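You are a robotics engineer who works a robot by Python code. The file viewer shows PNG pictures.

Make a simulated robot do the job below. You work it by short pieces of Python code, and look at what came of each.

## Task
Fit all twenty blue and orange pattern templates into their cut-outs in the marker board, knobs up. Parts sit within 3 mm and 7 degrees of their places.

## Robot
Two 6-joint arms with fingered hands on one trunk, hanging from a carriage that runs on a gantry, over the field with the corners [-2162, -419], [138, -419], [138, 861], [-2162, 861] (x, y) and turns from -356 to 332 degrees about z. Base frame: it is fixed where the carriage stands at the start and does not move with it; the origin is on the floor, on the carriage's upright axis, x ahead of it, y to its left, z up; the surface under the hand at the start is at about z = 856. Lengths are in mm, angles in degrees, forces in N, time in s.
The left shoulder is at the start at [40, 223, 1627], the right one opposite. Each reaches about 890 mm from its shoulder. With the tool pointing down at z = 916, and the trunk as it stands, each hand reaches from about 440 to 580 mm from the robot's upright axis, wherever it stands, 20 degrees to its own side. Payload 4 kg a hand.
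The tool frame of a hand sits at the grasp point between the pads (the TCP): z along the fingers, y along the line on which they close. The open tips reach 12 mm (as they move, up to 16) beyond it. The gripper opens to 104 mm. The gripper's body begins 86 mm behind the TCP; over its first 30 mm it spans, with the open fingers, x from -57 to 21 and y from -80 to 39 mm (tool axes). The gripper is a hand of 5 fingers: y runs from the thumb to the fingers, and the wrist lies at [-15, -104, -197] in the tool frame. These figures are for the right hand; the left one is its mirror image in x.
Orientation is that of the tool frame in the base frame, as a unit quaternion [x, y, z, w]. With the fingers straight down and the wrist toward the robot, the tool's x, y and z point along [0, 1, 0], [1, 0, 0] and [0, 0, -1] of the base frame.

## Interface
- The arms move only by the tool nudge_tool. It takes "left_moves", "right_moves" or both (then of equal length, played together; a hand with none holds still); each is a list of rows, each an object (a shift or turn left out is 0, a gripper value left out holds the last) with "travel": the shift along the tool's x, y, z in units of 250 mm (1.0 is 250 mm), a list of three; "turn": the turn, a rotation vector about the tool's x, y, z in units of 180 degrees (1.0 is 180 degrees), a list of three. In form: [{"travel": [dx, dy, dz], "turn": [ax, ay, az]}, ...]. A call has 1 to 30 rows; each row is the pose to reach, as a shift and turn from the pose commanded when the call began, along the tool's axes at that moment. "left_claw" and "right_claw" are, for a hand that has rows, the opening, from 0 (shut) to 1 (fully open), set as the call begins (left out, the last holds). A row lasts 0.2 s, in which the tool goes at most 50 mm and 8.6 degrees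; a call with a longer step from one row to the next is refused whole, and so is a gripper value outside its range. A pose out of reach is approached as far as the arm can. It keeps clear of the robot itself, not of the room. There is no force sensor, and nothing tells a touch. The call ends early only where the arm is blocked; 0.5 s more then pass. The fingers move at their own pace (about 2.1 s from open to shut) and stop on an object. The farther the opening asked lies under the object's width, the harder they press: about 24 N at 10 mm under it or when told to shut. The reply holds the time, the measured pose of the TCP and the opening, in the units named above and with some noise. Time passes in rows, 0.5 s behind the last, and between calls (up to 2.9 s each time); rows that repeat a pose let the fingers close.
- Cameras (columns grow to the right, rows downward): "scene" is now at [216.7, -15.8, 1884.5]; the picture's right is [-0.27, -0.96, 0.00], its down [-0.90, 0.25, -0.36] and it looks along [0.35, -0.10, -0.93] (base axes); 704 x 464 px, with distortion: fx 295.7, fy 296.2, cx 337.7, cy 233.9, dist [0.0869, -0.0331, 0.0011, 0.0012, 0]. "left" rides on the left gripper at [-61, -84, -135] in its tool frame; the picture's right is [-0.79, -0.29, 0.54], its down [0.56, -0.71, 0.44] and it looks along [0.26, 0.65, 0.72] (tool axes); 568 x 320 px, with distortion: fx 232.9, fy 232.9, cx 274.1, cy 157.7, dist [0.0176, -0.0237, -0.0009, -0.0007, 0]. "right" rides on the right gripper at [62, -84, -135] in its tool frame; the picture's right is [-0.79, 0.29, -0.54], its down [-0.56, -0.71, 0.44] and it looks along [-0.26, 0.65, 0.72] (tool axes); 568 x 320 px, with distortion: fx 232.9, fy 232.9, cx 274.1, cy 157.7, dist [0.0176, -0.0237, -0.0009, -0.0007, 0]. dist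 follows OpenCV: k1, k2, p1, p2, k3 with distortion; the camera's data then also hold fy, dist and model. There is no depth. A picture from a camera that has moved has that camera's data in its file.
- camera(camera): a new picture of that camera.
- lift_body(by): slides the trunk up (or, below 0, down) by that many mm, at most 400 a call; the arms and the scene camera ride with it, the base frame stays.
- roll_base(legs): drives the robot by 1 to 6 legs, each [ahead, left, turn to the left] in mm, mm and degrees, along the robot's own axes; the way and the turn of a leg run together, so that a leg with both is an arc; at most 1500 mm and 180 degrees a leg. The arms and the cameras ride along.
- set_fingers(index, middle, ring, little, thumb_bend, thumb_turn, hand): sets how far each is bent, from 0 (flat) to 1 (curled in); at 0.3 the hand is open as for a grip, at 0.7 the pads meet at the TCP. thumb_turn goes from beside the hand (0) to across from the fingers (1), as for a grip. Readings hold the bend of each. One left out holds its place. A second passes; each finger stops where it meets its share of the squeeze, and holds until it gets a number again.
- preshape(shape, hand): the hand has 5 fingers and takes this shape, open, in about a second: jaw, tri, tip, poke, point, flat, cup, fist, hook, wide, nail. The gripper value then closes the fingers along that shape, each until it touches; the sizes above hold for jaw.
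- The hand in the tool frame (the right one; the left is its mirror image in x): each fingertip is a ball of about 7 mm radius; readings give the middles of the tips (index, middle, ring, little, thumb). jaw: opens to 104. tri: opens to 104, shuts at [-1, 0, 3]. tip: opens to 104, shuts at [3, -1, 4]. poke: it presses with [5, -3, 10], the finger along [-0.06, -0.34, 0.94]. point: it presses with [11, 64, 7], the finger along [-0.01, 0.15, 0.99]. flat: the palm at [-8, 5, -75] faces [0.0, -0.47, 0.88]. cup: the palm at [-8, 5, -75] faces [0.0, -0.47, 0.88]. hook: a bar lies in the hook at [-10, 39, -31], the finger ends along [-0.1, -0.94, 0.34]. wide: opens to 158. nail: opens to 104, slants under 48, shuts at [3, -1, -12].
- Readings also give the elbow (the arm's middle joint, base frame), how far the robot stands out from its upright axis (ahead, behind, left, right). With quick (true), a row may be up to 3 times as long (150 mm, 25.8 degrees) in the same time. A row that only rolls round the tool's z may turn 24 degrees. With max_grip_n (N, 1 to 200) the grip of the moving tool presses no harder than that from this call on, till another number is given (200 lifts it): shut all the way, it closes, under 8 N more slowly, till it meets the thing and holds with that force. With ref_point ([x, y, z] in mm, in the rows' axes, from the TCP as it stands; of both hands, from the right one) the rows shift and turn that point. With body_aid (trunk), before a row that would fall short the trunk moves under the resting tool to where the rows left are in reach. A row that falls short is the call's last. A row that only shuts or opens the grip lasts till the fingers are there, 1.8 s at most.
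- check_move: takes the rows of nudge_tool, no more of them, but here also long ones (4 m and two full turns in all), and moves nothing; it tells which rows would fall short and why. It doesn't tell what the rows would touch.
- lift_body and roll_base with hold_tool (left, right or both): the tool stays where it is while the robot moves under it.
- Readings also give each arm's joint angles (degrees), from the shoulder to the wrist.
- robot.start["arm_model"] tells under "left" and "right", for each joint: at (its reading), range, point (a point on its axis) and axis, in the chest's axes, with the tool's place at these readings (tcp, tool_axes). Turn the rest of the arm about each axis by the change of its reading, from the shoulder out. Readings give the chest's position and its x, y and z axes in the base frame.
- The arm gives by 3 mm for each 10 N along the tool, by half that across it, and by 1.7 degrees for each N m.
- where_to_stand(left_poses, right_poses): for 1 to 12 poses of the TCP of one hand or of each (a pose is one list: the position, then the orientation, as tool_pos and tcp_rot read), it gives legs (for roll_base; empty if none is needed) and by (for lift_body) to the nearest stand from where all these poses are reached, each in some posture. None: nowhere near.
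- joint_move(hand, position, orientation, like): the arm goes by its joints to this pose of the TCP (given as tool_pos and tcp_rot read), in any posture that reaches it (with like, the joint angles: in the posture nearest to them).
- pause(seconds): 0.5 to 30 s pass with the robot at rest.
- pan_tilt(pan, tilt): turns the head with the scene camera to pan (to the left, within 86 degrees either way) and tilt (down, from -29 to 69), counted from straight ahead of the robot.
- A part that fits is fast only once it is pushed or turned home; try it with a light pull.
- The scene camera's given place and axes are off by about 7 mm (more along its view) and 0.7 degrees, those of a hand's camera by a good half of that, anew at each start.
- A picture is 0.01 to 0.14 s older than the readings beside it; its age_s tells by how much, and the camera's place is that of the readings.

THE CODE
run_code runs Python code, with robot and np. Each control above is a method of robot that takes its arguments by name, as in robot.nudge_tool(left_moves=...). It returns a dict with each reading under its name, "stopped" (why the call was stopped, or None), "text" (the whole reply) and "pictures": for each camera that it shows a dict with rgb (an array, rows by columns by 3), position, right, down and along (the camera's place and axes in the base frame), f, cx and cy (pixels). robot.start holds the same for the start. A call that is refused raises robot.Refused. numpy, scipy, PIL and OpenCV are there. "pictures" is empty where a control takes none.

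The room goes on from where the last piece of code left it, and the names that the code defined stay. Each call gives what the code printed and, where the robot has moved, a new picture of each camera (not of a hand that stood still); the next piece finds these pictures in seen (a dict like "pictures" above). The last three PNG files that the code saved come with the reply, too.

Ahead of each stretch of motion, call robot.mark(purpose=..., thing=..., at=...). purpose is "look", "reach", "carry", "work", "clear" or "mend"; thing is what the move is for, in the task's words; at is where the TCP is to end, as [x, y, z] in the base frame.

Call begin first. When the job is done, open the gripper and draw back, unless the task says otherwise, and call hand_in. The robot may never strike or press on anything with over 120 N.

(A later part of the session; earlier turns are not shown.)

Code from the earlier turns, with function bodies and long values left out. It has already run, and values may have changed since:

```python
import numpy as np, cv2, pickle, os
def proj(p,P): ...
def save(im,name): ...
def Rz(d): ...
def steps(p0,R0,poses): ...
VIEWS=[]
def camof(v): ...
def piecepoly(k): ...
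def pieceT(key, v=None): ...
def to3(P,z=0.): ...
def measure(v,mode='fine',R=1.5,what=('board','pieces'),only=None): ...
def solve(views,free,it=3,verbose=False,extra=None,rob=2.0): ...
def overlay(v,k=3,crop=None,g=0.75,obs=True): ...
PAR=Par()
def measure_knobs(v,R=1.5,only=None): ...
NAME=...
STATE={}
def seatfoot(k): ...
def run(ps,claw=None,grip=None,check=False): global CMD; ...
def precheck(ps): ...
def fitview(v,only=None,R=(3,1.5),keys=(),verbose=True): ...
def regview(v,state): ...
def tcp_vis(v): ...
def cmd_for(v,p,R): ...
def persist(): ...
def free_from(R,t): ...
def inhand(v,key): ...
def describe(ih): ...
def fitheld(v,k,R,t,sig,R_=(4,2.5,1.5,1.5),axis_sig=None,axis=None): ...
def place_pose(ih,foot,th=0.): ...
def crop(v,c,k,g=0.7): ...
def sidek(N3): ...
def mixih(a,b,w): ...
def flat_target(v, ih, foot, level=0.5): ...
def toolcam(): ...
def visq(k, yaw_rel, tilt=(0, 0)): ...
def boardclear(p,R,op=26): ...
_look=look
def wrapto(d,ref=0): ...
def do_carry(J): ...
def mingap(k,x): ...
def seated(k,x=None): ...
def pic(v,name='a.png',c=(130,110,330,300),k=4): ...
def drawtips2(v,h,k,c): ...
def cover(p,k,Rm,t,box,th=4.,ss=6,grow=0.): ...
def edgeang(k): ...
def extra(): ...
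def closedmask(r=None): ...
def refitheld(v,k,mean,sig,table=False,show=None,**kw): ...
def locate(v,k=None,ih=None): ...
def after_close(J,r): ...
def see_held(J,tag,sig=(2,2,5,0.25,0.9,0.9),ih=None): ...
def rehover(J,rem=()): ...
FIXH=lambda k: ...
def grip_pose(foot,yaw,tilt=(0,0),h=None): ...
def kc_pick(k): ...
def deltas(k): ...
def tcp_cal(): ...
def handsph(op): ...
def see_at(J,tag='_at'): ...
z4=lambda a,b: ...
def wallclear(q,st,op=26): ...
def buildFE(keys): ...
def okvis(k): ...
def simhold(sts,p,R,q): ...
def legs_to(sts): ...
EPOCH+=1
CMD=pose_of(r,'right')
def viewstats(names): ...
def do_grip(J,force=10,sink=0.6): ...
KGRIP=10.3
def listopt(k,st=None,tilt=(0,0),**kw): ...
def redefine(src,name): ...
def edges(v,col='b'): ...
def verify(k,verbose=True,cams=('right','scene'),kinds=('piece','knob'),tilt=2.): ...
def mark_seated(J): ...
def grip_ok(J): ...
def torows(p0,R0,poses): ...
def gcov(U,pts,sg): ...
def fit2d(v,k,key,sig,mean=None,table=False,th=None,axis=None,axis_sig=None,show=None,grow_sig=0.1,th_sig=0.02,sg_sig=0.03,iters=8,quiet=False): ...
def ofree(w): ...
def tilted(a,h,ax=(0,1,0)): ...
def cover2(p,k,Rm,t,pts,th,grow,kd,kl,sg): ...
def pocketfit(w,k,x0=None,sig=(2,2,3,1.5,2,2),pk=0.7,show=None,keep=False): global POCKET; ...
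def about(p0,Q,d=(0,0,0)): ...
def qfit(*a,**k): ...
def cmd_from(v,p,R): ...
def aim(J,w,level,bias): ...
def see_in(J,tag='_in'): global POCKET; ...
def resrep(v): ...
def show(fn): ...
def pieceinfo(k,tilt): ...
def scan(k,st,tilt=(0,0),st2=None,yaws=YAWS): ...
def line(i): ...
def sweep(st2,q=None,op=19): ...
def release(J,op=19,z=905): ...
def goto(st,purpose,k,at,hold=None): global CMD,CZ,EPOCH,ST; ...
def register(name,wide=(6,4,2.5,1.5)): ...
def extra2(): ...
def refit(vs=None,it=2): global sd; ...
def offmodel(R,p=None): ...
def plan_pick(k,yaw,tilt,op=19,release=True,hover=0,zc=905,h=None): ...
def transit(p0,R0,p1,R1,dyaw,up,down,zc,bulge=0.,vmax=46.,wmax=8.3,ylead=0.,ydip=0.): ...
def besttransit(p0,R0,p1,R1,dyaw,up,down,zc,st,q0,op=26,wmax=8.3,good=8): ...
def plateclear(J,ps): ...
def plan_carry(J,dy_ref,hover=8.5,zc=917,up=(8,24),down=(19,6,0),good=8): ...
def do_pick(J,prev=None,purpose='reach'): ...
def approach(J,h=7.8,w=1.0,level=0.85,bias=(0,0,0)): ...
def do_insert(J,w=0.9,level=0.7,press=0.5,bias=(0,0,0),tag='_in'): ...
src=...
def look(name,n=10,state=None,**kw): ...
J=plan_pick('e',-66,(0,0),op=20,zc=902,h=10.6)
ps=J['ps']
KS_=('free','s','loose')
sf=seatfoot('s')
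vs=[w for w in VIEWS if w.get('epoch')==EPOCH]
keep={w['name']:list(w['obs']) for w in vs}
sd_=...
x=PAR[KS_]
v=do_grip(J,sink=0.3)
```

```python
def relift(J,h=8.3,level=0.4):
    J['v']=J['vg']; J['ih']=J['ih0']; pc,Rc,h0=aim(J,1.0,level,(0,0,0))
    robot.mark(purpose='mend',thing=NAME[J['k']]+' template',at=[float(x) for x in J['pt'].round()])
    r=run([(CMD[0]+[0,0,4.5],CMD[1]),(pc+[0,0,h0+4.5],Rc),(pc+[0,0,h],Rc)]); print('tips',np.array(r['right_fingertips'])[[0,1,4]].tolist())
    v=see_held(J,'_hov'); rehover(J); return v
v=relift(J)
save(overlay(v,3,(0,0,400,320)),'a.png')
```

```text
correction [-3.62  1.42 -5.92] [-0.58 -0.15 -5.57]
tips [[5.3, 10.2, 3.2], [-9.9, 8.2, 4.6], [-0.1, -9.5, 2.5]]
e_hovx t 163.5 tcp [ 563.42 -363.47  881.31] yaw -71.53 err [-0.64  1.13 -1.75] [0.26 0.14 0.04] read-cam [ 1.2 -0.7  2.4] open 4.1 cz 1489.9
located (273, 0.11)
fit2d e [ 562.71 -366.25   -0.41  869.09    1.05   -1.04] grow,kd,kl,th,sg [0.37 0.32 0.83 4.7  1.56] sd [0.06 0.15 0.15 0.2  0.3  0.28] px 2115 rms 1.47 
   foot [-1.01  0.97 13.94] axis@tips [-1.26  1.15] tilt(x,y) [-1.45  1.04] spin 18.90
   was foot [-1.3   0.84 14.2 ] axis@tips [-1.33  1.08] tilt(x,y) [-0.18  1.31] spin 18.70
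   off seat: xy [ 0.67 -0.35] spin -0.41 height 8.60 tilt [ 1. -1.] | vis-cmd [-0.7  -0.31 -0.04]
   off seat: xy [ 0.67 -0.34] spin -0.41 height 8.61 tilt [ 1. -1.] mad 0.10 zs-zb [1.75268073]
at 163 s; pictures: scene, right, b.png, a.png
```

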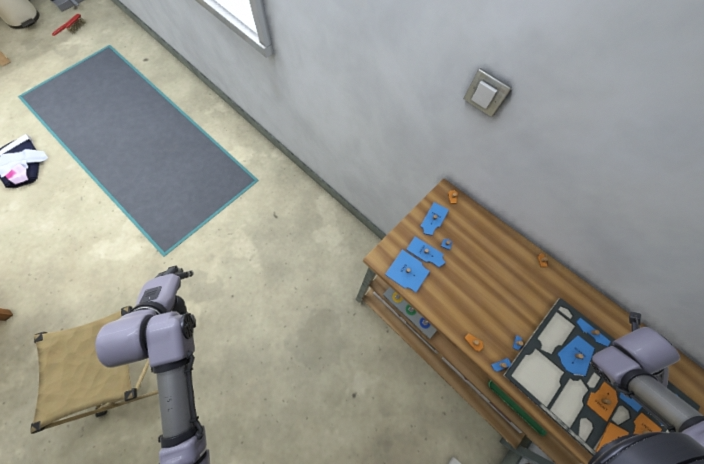

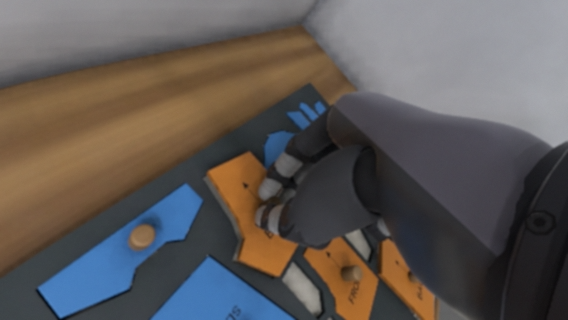

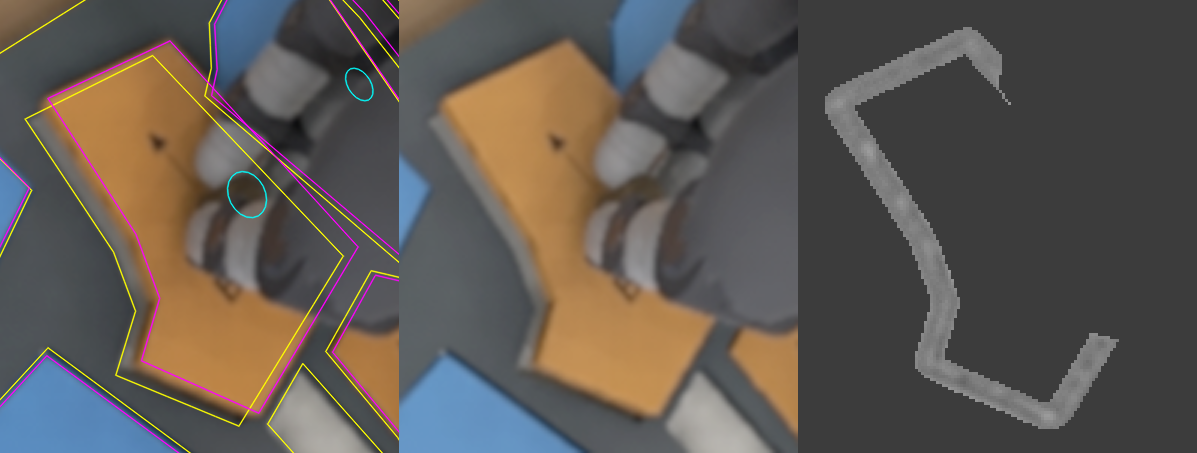

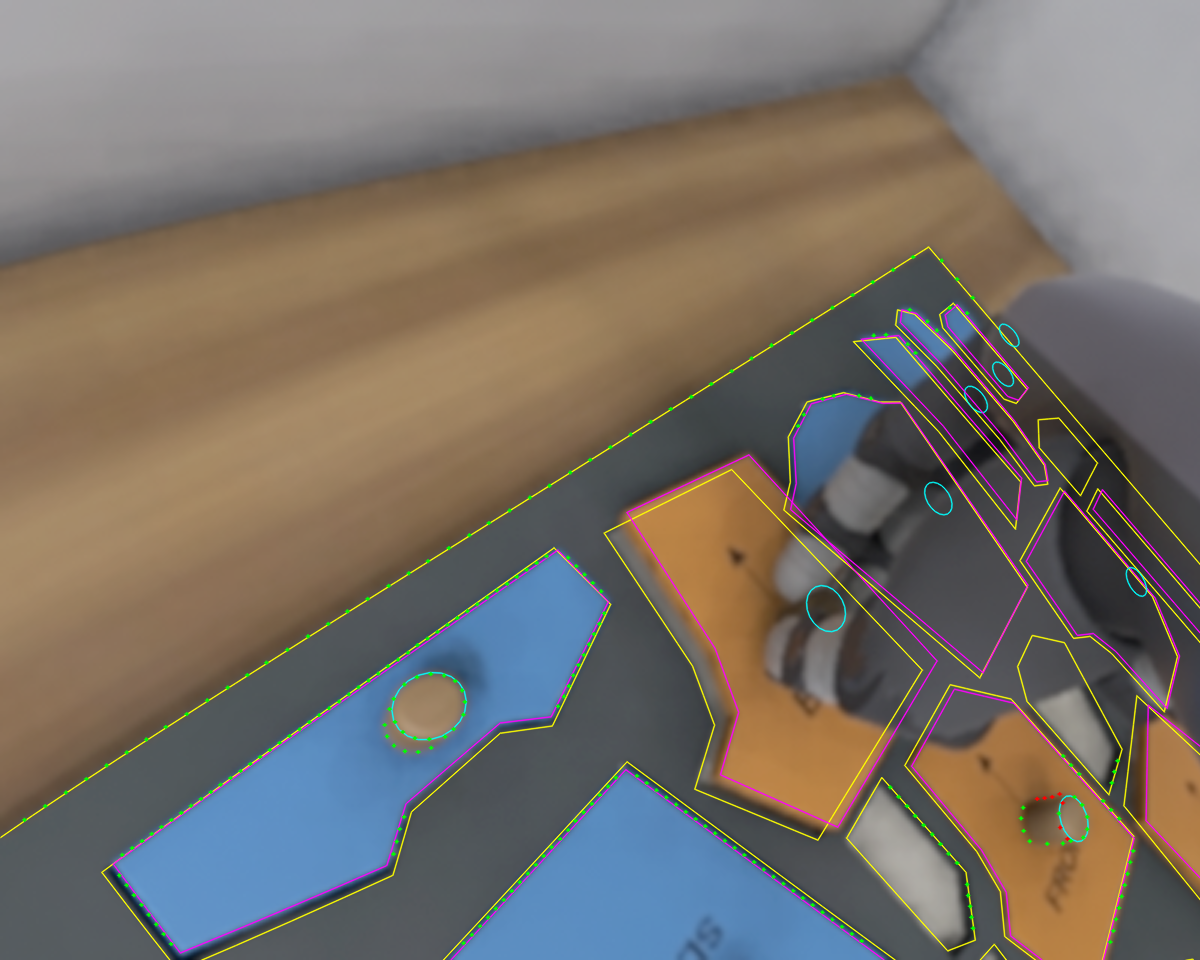

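```python
v=do_insert(J,w=1.0,level=0.7,press=0.3)
save(overlay(v,3,(0,0,400,320)),'a.png')
```

```text
correction [-0.51  0.53 -8.64] [-0.74  0.72  0.41]
tips [[5.3, 10.2, 3.2], [-9.9, 8.2, 4.6], [-0.1, -9.5, 2.5]]
e_inx t 164.5 tcp [ 563.52 -364.37  876.29] yaw -71.04 err [-0.04 -0.29  2.16] [0.26 0.09 0.1 ] read-cam [ 2.3  0.3 -0.7] open 4.1 cz 1489.9
(283, 0.1) hand over target [ 0.38 -0.59  0.5 ]
e_inx e xy [ 0.46 -0.5 ] spin 0.16 top 2.64 tilt [0.  0.8] corners 2.0..3.2 gap 0.57 sd [0.1 0.2 0.1 0.2 0.4 0.3] grow 0.30 rms 1.07 
   foot [-0.91  0.93 13.55] axis@tips [-0.96  1.1 ] tilt(x,y) [-0.31  1.04] spin 18.83
at 165 s; pictures: scene, right, b.png, a.png
```

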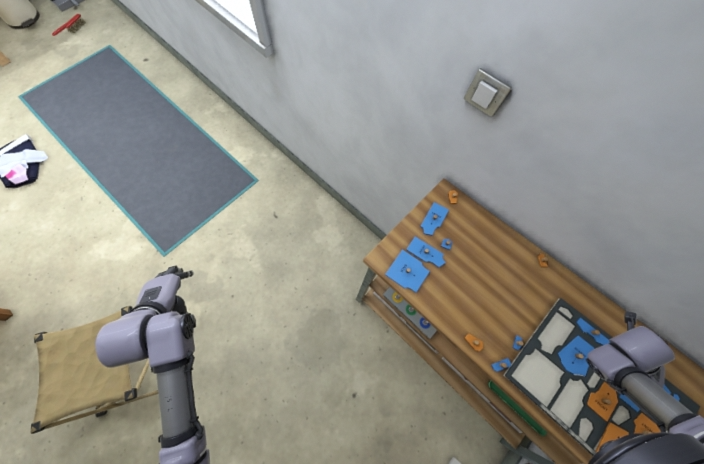

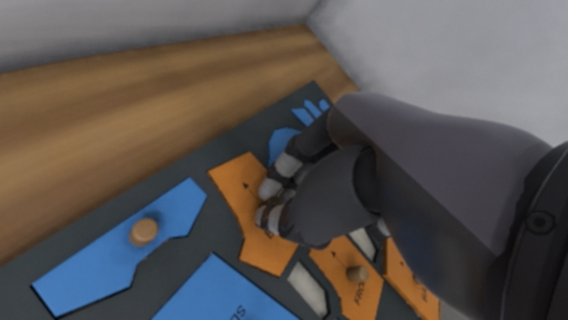

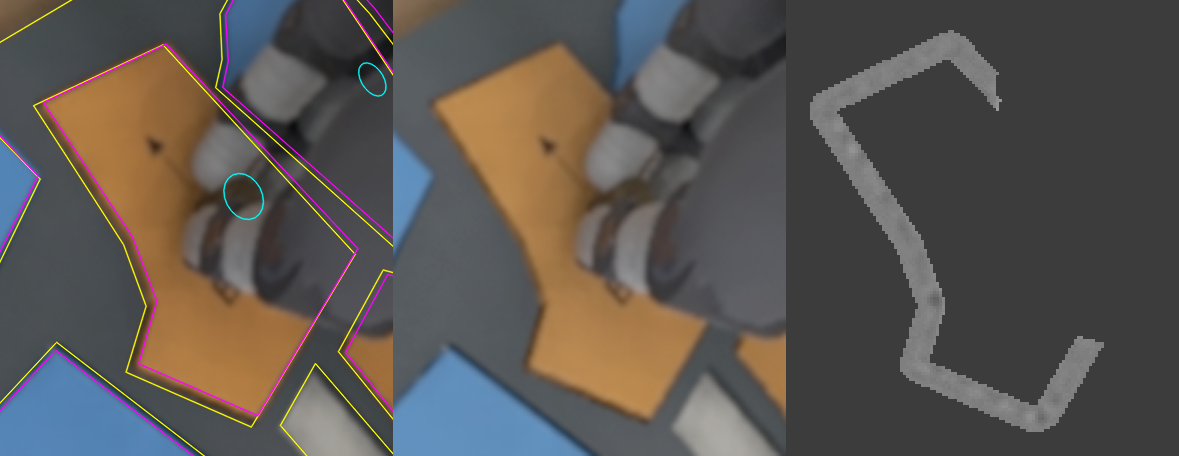

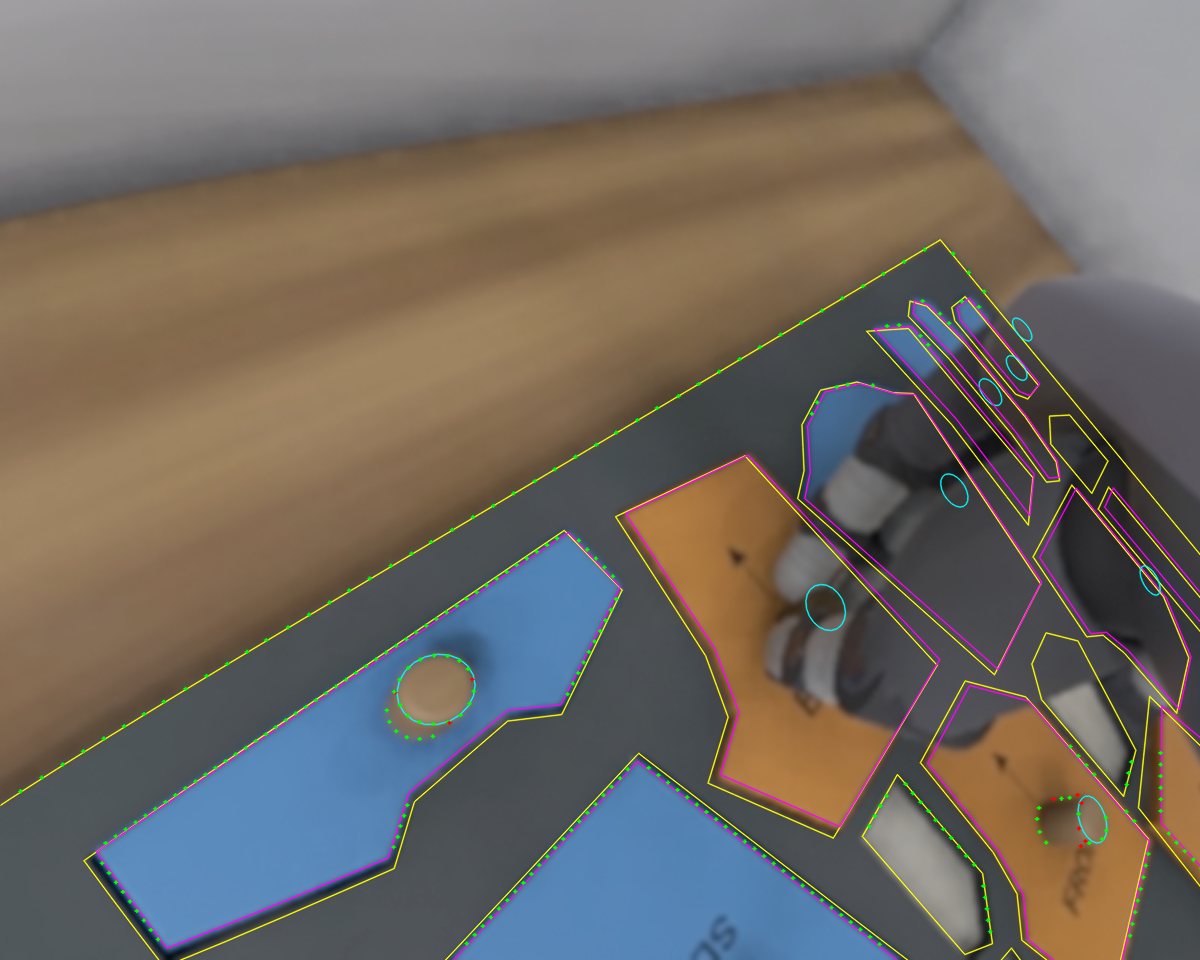

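```python
mark_seated(J)
for w in VIEWS:
    if w['name'] in('f_at','f_grip'): w['state'].pop('e',None)
J=plan_pick('c',-26,(0,0))
assert np.allclose(J['ps'][0][0],CMD[0])
v=do_pick(J,'e')
save(overlay(v,3,(0,0,400,320)),'a.png')
```

```text
c blue FRONT (1) dyaw 45 {'score': 12.7, 'm': 12.7, 'w': 98.3, 'dq': 7.4, 'n': 20, 'b': (0, 0)} knobs 24.3 board 356.1 vis (0.12, 69) off [0.4 1.5 1.3]
c_at t 170.0 tcp [584.17 223.45 868.73] yaw -25.79 err [-0.09  0.67  1.49] [ 0.12 -0.22  0.21] read-cam [-0.8 -0.3  0.7] open 19.9 cz 1489.9
(131, 0.55) template moved by [ 0.05 -0.03 -0.01] hand off by (tool) [-0.78  0.35 -0.98] vis-cmd [0.38 0.62 2.31]
at 170 s; pictures: scene, right, a.png
```

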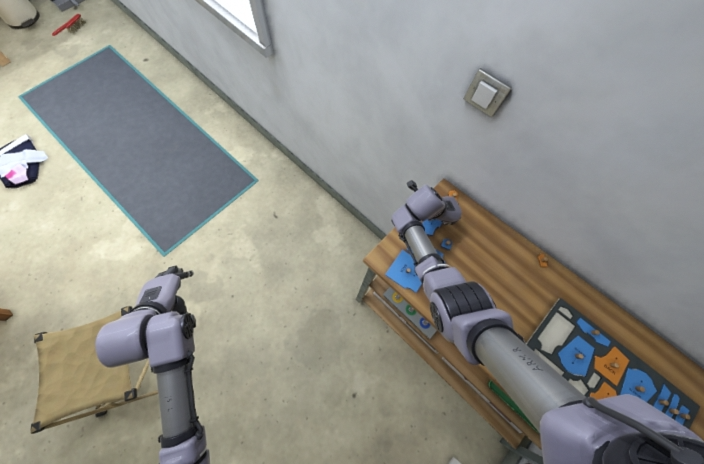

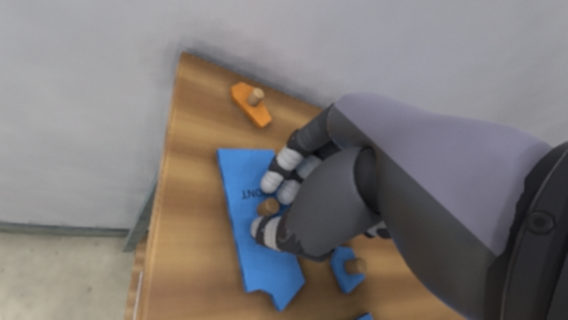

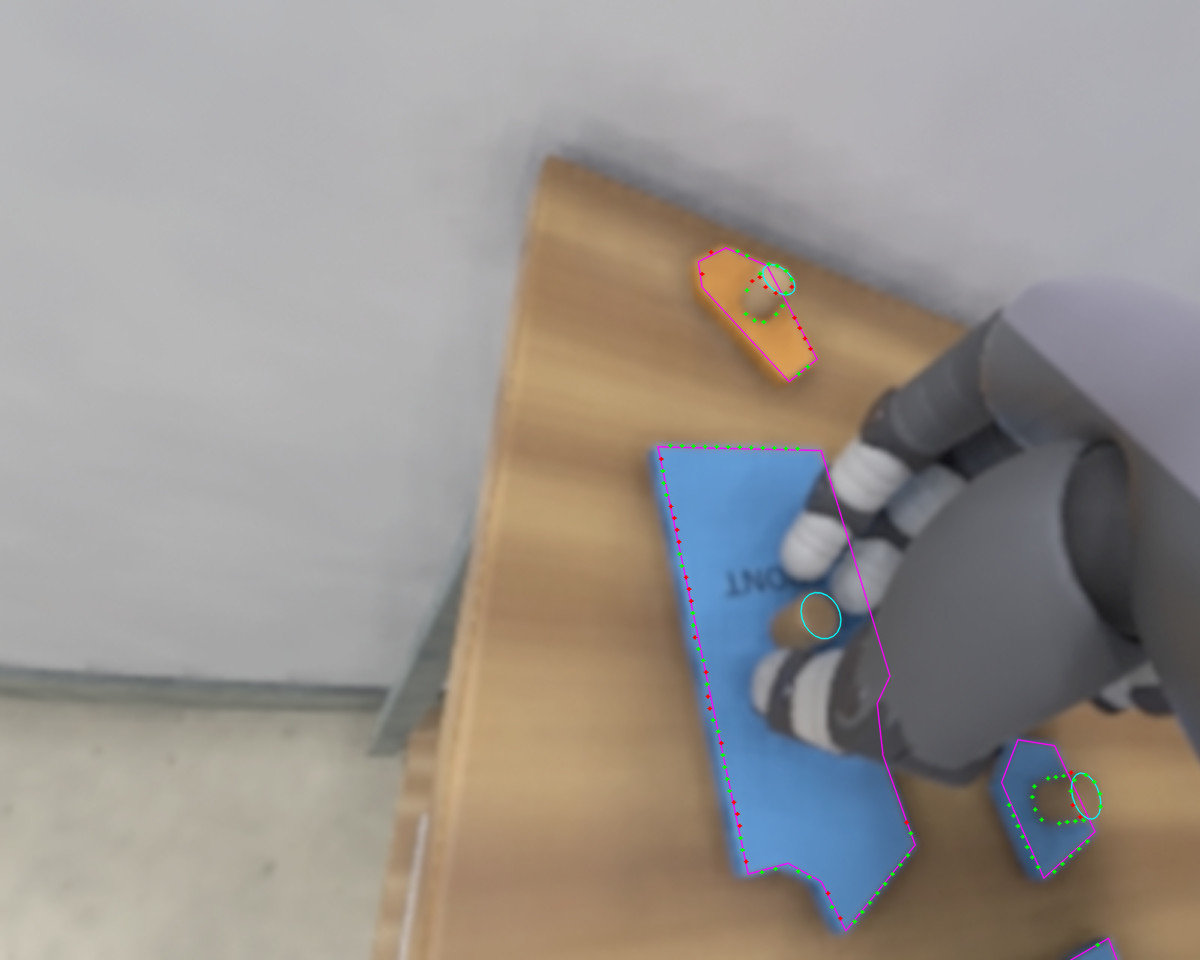

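```python
def centroid(P):
    Q=np.roll(P,-1,0); cr=P[:,0]*Q[:,1]-P[:,1]*Q[:,0]; return ((P+Q)*cr[:,None]).sum(0)/(3*cr.sum())
for k in 'cqpjmktra': print(k,centroid(piecepoly(k)).round(2),end='; ')
key=('free','c',v['name']); Rm,f=pieceT(STATE['c']); m=free_from(Rm,f); PAR.add(key,m,[3,3,3,1.5,0.2,0.2])
fit2d(v,'c',key,[3,3,3,1.0,0.2,0.2],m,table=True,show='b.png'); print(m.round(2))
v['state']['c']=key; o1=overlay(v,8,(235,170,305,240),obs=False); v['state']['c']=STATE['c']
save(np.hstack([overlay(v,8,(235,170,305,240),obs=False),o1,crop(v,(235,170,305,240),8,0.7)]),'a.png')
```

```text
c [0.08 0.13]; q [-0.08 -0.07]; p [ 0.13 -0.1 ]; j [-0.05 -0.09]; m [-0.38 -0.05]; k [0.28 0.34]; t [ 0.03 -0.06]; r [ 0.39 -0.17]; a [0.09 0.01]; fit2d c [583.67 223.09  12.88 854.52  -0.23   0.22] grow,kd,kl,th,sg [0.37 0.24 0.66 4.7  1.53] sd [0.07 0.16 0.06 0.22 0.13 0.1 ] px 2717 rms 1.87 
   foot [-0.72 -0.78 15.02] axis@tips [-0.65 -0.73] tilt(x,y) [0.39 0.25] spin 51.47
[583.73 222.36  12.96 854.27   0.     0.  ]
at 170 s; pictures: b.png, a.png
```

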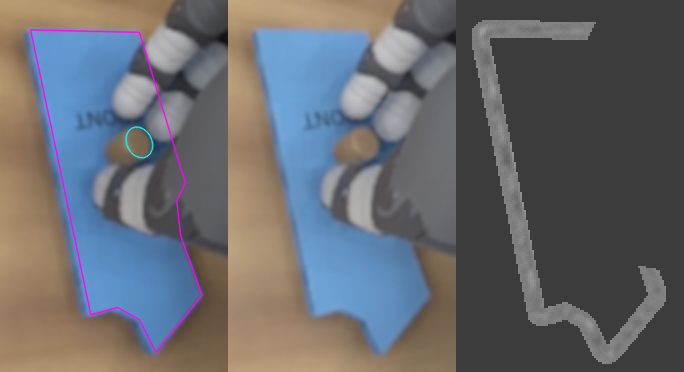

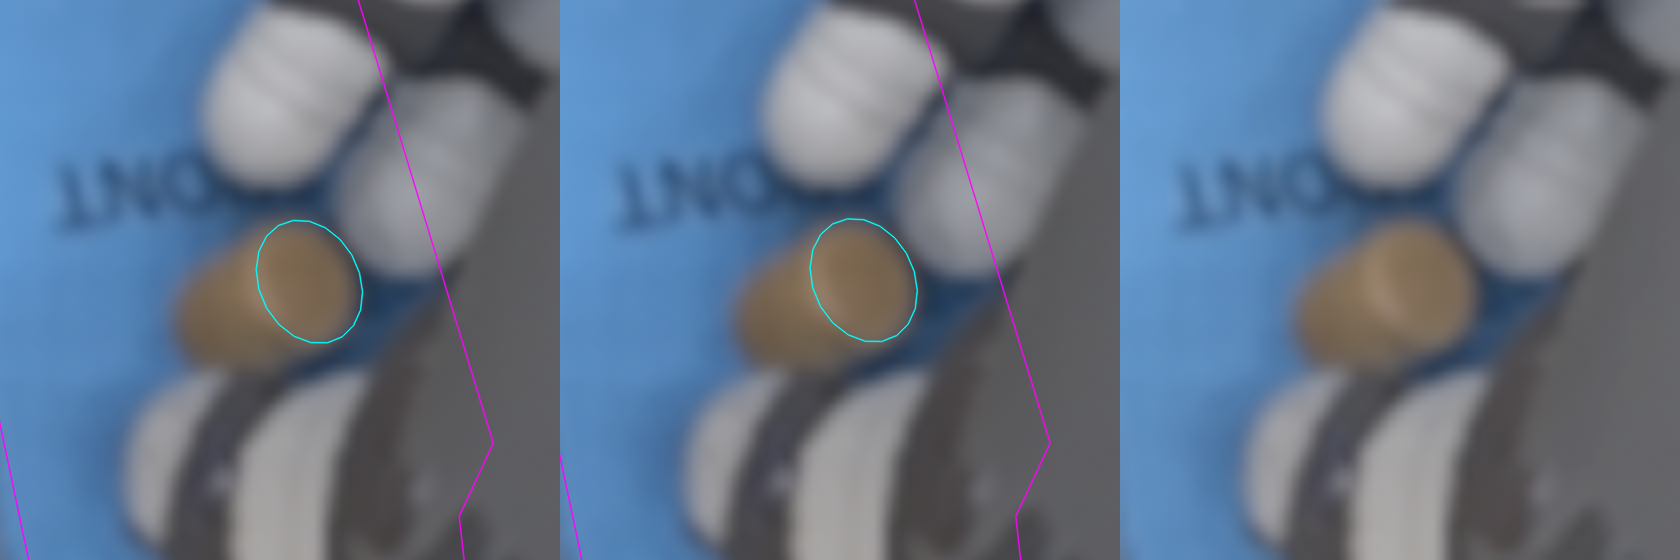

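```python
x=PAR[key]; J['pg'],J['Rg']=grip_pose([x[0],x[1],x[3]],J['yaw'],J['tilt'],J['h'])
v=do_grip(J,sink=0.3); grip_ok(J); plan_carry(J,-13)
save(overlay(v,3,(0,0,400,320)),'a.png')
```

```text
tips [[5.8, 10.8, 2.6], [-10.0, 9.3, 3.4], [-0.2, -8.7, 3.2]] open 5.3
c_grip t 171.3 tcp [582.3  224.42 868.04] yaw -25.76 err [-1.91  0.07  1.83] [ 0.14 -0.04  0.24] read-cam [1.2 0.5 1.5] open 5.3 cz 1489.9
located (69, 0.25)
held c [585.06 221.23  10.23 853.97   0.83   0.11] sd [0.04 0.1  0.11 0.1  0.21 0.18] n 70 rms 0.53 | scene n 61 mad 0.24 
   foot [-2.26  1.36 14.11] axis@tips [-2.35  1.45] tilt(x,y) [-0.5   0.52] spin 54.04
fit2d c [585.09 221.77  10.   854.38  -0.16   0.26] grow,kd,kl,th,sg [0.33 0.21 0.65 4.7  1.54] sd [0.05 0.11 0.06 0.15 0.15 0.1 ] px 2941 rms 1.74 
   foot [-1.76  1.15 13.71] axis@tips [-1.68  1.19] tilt(x,y) [0.45 0.23] spin 54.26
   shift on closing [ 1.35 -0.59] spin -3.0 vis-cmd [ 0.57 -0.54  1.87]
c dyaw -10.0 to yaw -36 {'score': 12.5, 'm': 12.5, 'w': 100.1, 'dq': 9.3, 'n': 16, 'b': (0, 0)} knobs at seat 33.9 plate 28.7
at 171 s; pictures: scene, right, b.png, a.png
```

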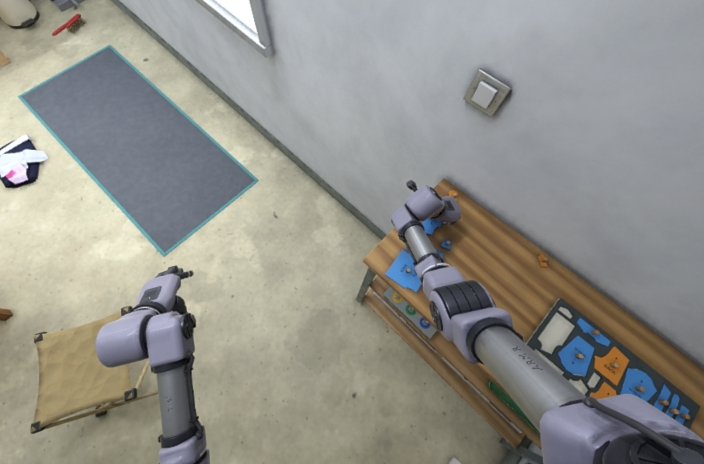

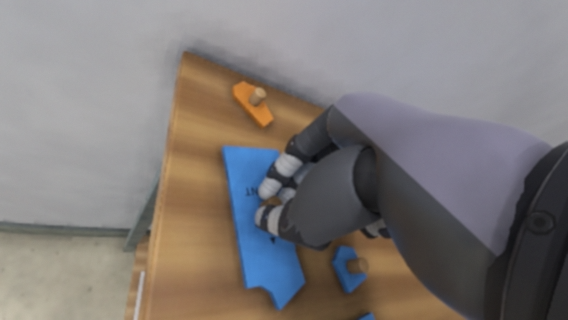

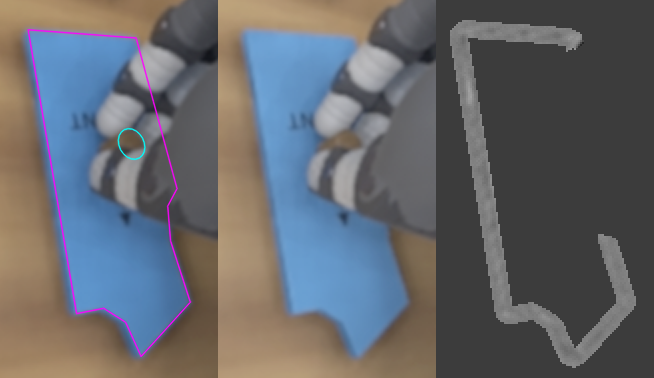

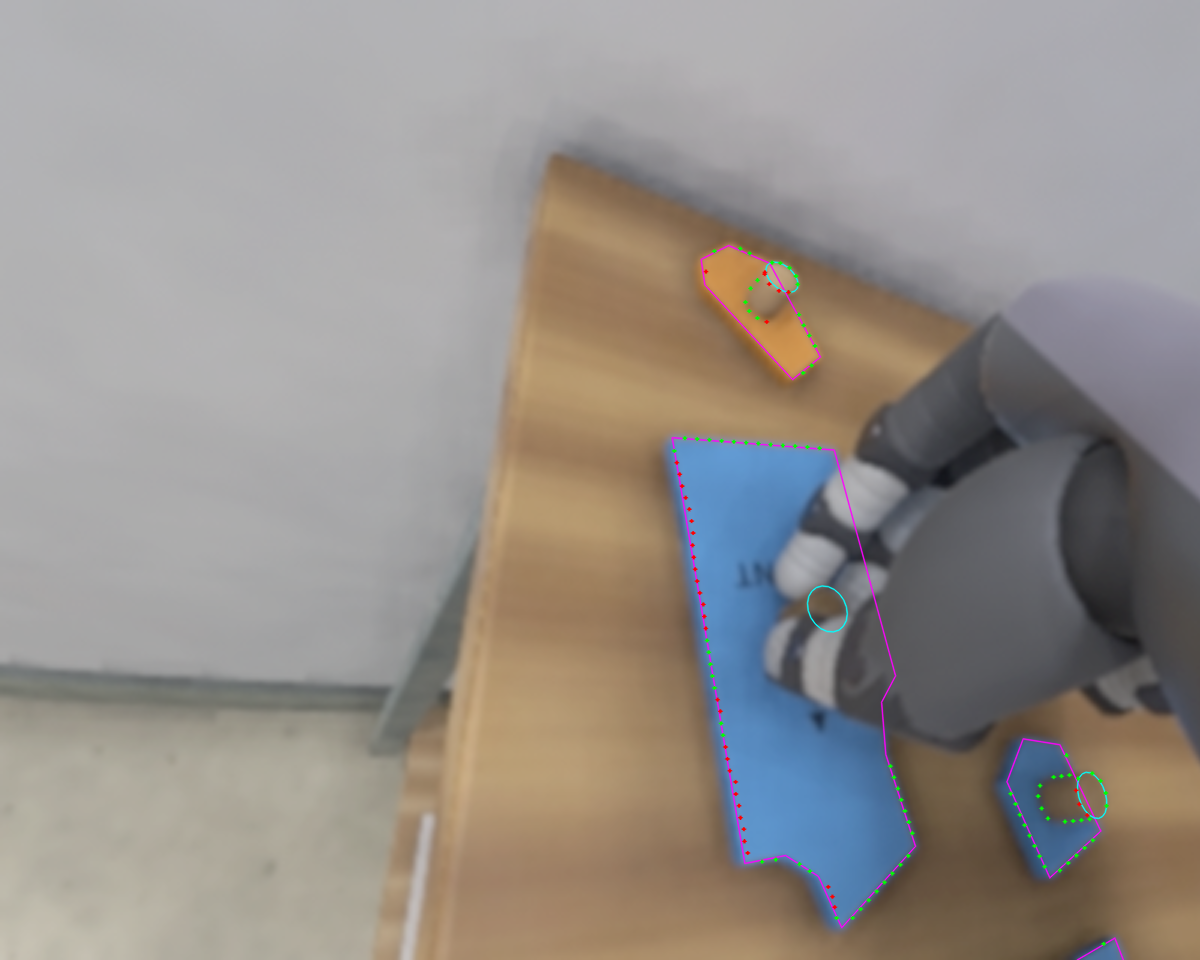

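```python
plan_carry(J,-13,hover=10,down=(17,6,0))
v=do_carry(J); rehover(J)
save(overlay(v,3,(0,0,400,320)),'a.png')
```

```text
c dyaw -10.0 to yaw -36 {'score': 12.5, 'm': 12.5, 'w': 100.1, 'dq': 9.2, 'n': 16, 'b': (0, 0)} knobs at seat 33.9 plate 28.7
tips [[5.9, 9.4, 2.2], [-10.0, 7.9, 3.8], [-0.2, -8.7, 3.2]]
c_hov t 175.0 tcp [ 534.3  -222.72  884.42] yaw -35.77 err [0.04 0.84 0.67] [0.39 0.26 0.23] read-cam [0.2 0.7 0.6] open 2.9 cz 1489.9
located (104, 0.14)
fit2d c [ 533.65 -223.69    0.93  870.84    1.77   -0.31] grow,kd,kl,th,sg [0.2  0.26 0.96 4.7  1.51] sd [0.06 0.14 0.09 0.18 0.25 0.16] px 2738 rms 1.35 
   foot [-1.43  1.06 13.8 ] axis@tips [-1.68  1.12] tilt(x,y) [-1.47  0.32] spin 53.39
   was foot [-1.76  1.15 13.71] axis@tips [-1.68  1.19] tilt(x,y) [0.45 0.23] spin 54.26
   off seat: xy [-0.47  1.6 ] spin 0.93 height 10.35 tilt [ 1.8 -0.3] | vis-cmd [-0.57  1.55  0.91]
   off seat: xy [-0.47  1.59] spin 0.93 height 10.35 tilt [ 1.8 -0.3] mad 0.13 zs-zb [1.74683398]
at 175 s; pictures: scene, right, b.png, a.png
```

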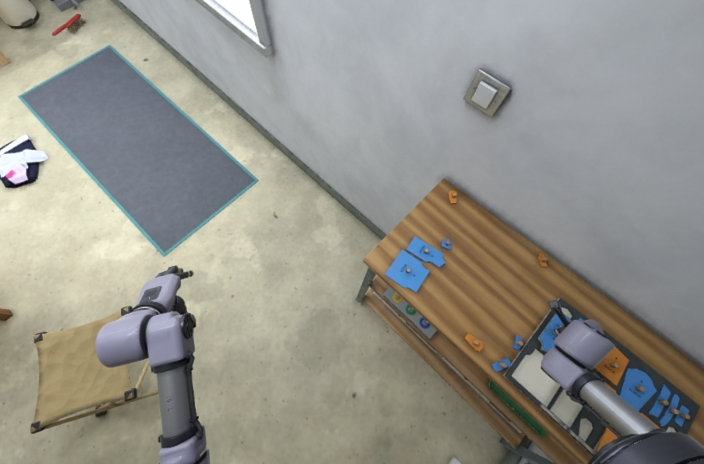

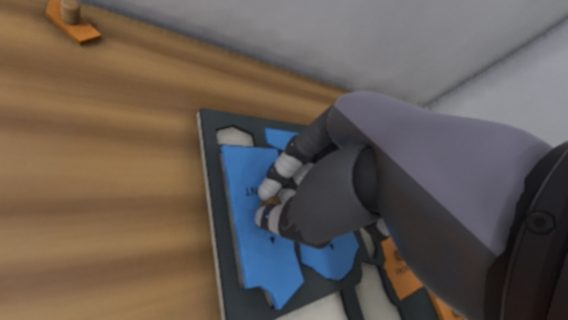

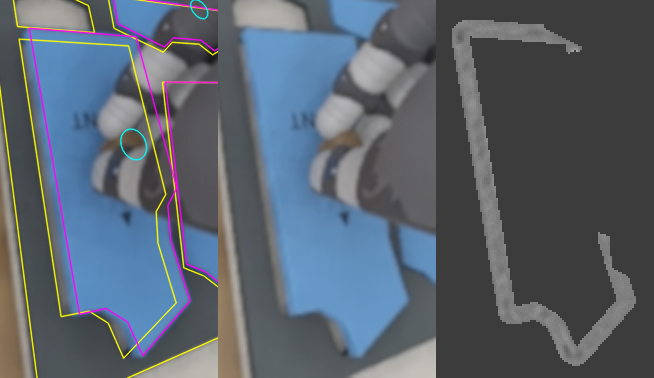

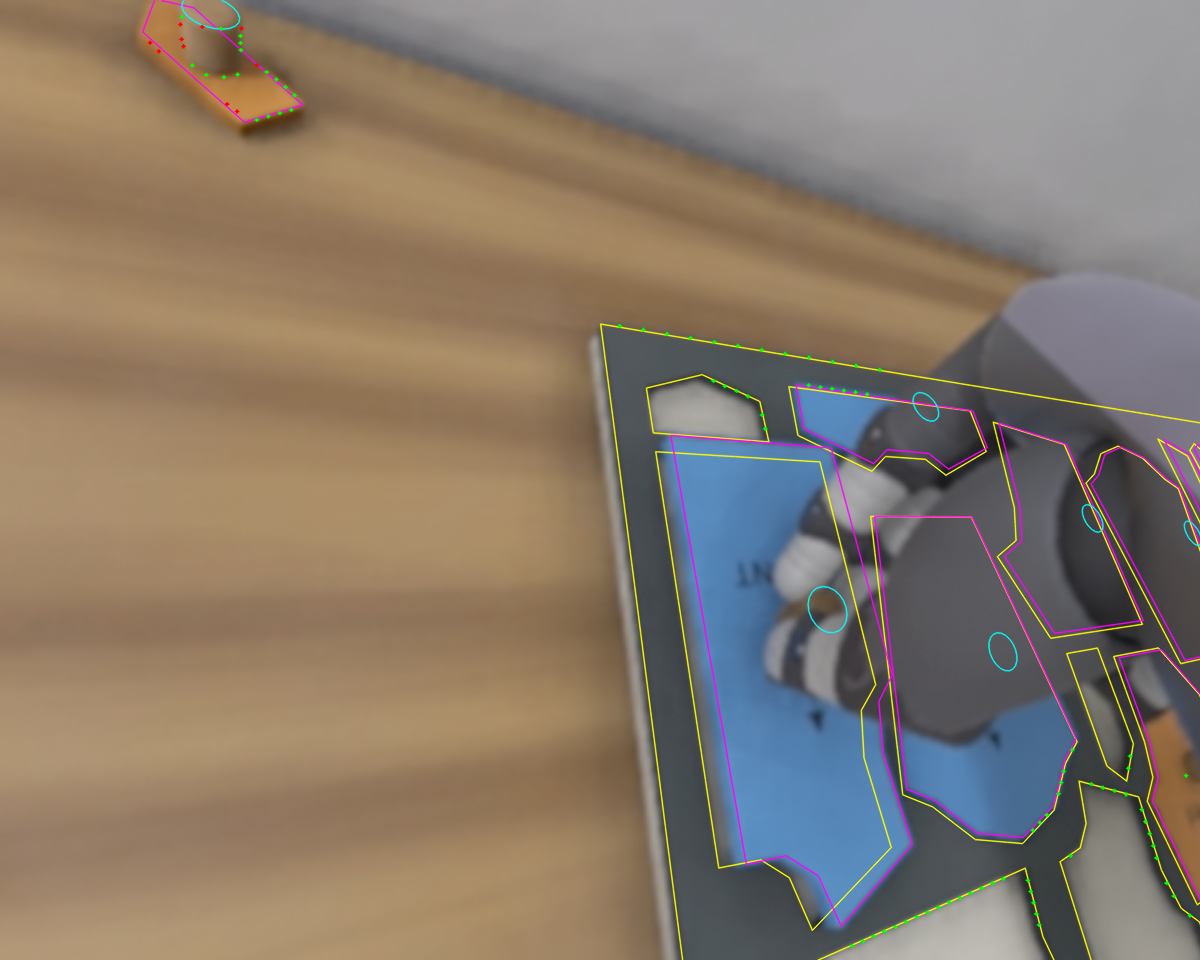

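```python
v=approach(J,h=7.6)
save(overlay(v,3,(0,0,400,320)),'a.png')
```

```text
correction [  0.56  -1.23 -10.4 ] [-1.5   0.28 -0.93]
tips [[5.9, 9.4, 2.2], [-10.0, 7.9, 3.8], [-0.2, -8.7, 3.2]]
c_hov2 t 175.8 tcp [ 533.5  -223.31  881.83] yaw -37.02 err [-1.32  1.48  0.88] [ 0.06  0.02 -0.11] read-cam [ 1.5  0.4 -0.8] open 2.9 cz 1489.9
located (97, 0.14)
fit2d c [ 534.56 -225.9    -0.29  867.62    0.24   -0.23] grow,kd,kl,th,sg [0.21 0.26 0.9  4.7  1.51] sd [0.06 0.15 0.1  0.18 0.26 0.16] px 2756 rms 1.51 
   foot [-1.35  1.12 13.67] axis@tips [-1.63  1.22] tilt(x,y) [-1.68  0.57] spin 53.38
   was foot [-1.76  1.15 13.71] axis@tips [-1.68  1.19] tilt(x,y) [0.45 0.23] spin 54.26
   off seat: xy [ 0.44 -0.62] spin -0.29 height 7.13 tilt [ 0.2 -0.2] | vis-cmd [-0.28  0.99  0.3 ]
   off seat: xy [ 0.45 -0.61] spin -0.29 height 7.13 tilt [ 0.2 -0.2] mad 0.11 zs-zb [1.74412786]
at 176 s; pictures: scene, right, b.png, a.png
```

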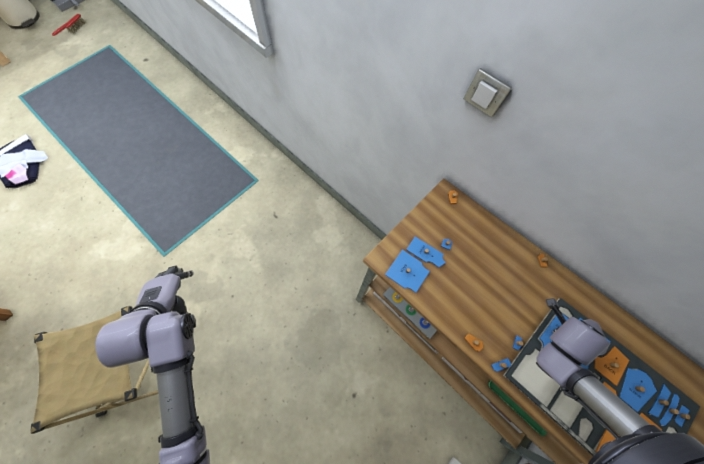

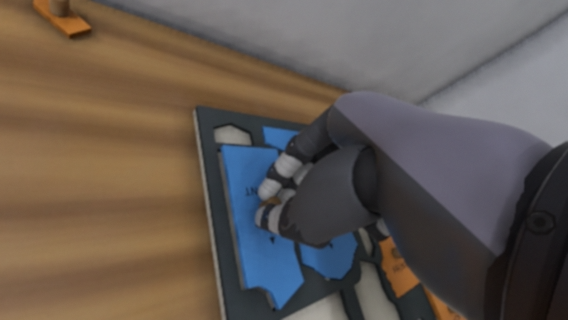

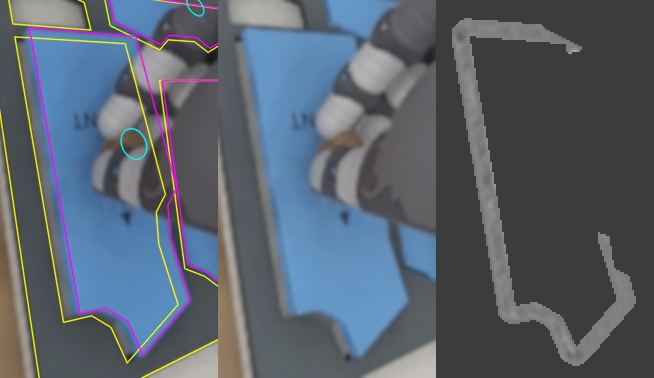

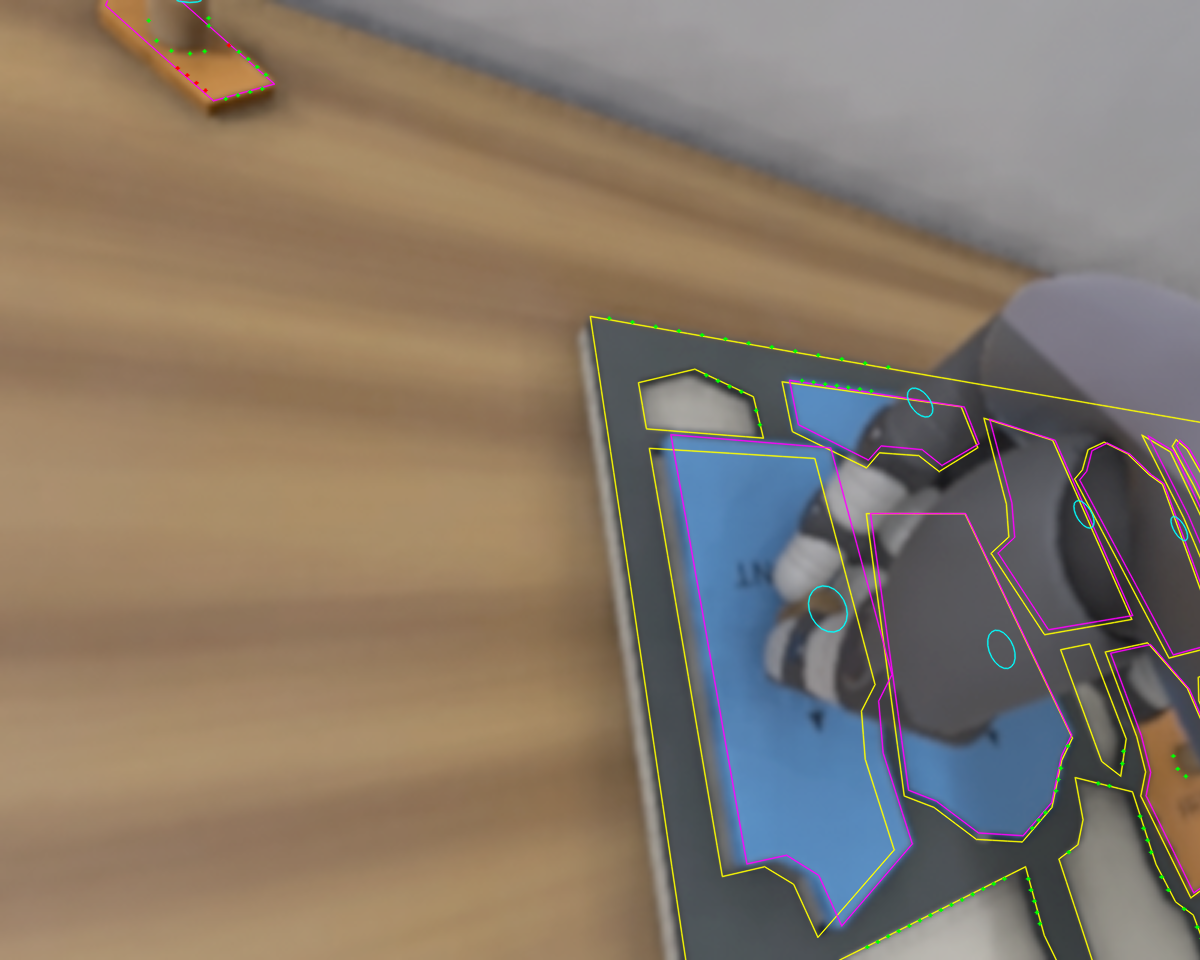

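```python
v=do_insert(J,w=1.0,level=0.7,press=0.3)
save(overlay(v,3,(0,0,400,320)),'a.png')
```

```text
correction [-0.42  0.65 -7.13] [-0.16  0.16  0.29]
tips [[5.9, 9.4, 2.2], [-10.0, 7.9, 3.8], [-0.2, -8.7, 3.2]]
c_in t 176.9 tcp [ 533.54 -222.92  875.  ] yaw -36.64 err [-0.87  1.23  1.49] [-0.08  0.01 -0.02] read-cam [1.2 0.  0. ] open 2.9 cz 1490.0
(92, 0.12) hand over target [ 0.28 -0.62  0.57]
c_in c xy [ 0.17 -0.22] spin 0.07 top 2.74 tilt [-0.2  0.3] corners 2.4..3.1 gap 0.90 sd [0.1 0.2 0.1 0.2 0.3 0.1] grow 0.20 rms 1.17 
   foot [-1.09  0.78 13.23] axis@tips [-1.31  0.91] tilt(x,y) [-1.34  0.79] spin 53.33
at 177 s; pictures: scene, right, b.png, a.png
```

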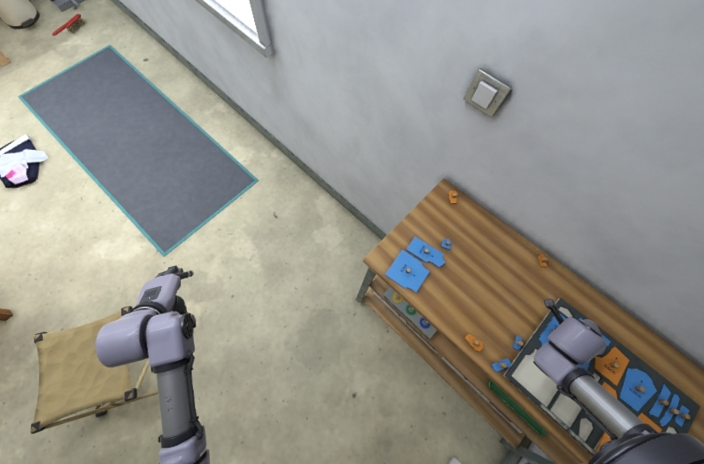

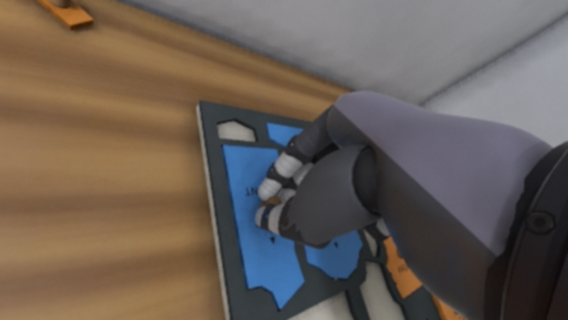

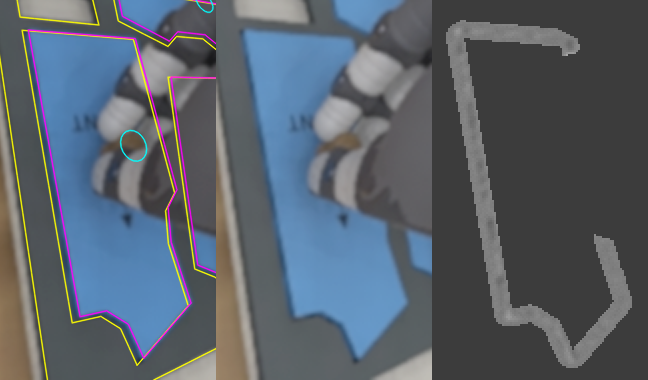

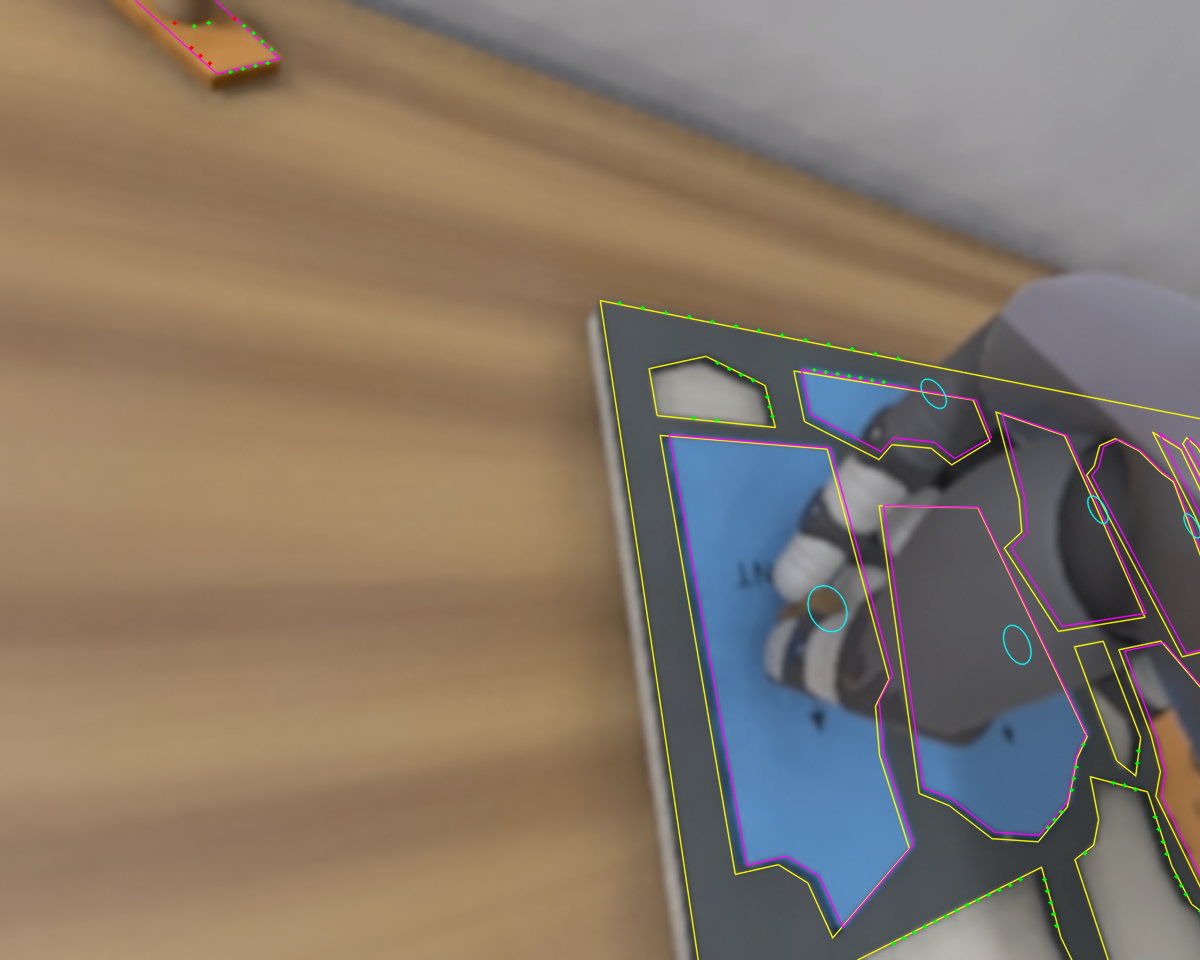

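```python
mark_seated(J)
VB=v
def preview(k,yaws,tilt=(0,0),box=(225,160,325,270),kk=3,vb=None):
    vb=vb or VB; p=camof(vb); t,R=tcp_vis(vb); out=[]
    for y in yaws:
        pg,Rg=grip_pose([0,0,0],y,tilt); Rm=R@Rg.T@Rz(PAR[STATE[k]][2]); f=t+R@Rg.T@(-pg)
        im=np.ascontiguousarray(crop(vb,box,kk,0.7)); P=to3(piecepoly(k))
        for dz,col in ((5,(255,255,0)),(0,(255,0,255))):
            u=(proj(p,(P-[0,0,dz])@Rm.T+f)-box[:2]+0.5)*kk-0.5; cv2.polylines(im,[(u*16).astype(np.int32)],True,col,1,cv2.LINE_AA,4)
        cv2.putText(im,'%s %d'%(k,y),(5,18),0,0.6,(255,255,255),2); out.append(im)
    return np.hstack(out)
save(np.vstack([preview('j',[-70,-60,-50,-40,10,90]),preview('a',[-110,-100,-90,-80,-70,-50]),preview('t',[-90,-70,-50,-20,10,30])]),'a.png')
for k in 'jatrmk': print(k,piecepoly(k).round(1).tolist())
```

```text
j [[-14.8, -13.8], [10.9, -13.9], [18.0, 0.1], [11.0, 13.6], [-14.7, 13.7]]
a [[-8.2, -17.7], [4.5, -17.7], [11.5, -0.0], [4.7, 17.7], [-8.1, 17.8]]
t [[-24.7, 9.0], [-24.7, -4.6], [-19.9, -9.4], [20.0, -9.5], [24.7, -4.8], [24.8, 8.9]]
r [[-24.5, -13.1], [15.2, -13.3], [23.2, -6.4], [23.2, 8.4], [11.4, 18.2], [-24.5, 4.4]]
m [[-25.2, -4.6], [10.5, -18.6], [22.4, -8.7], [22.4, 6.1], [14.7, 13.0], [-25.2, 13.1]]
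k [[-17.1, 8.4], [-22.4, 2.2], [-13.3, -7.9], [19.3, -8.0], [19.3, 8.3]]
at 177 s; pictures: a.png
```

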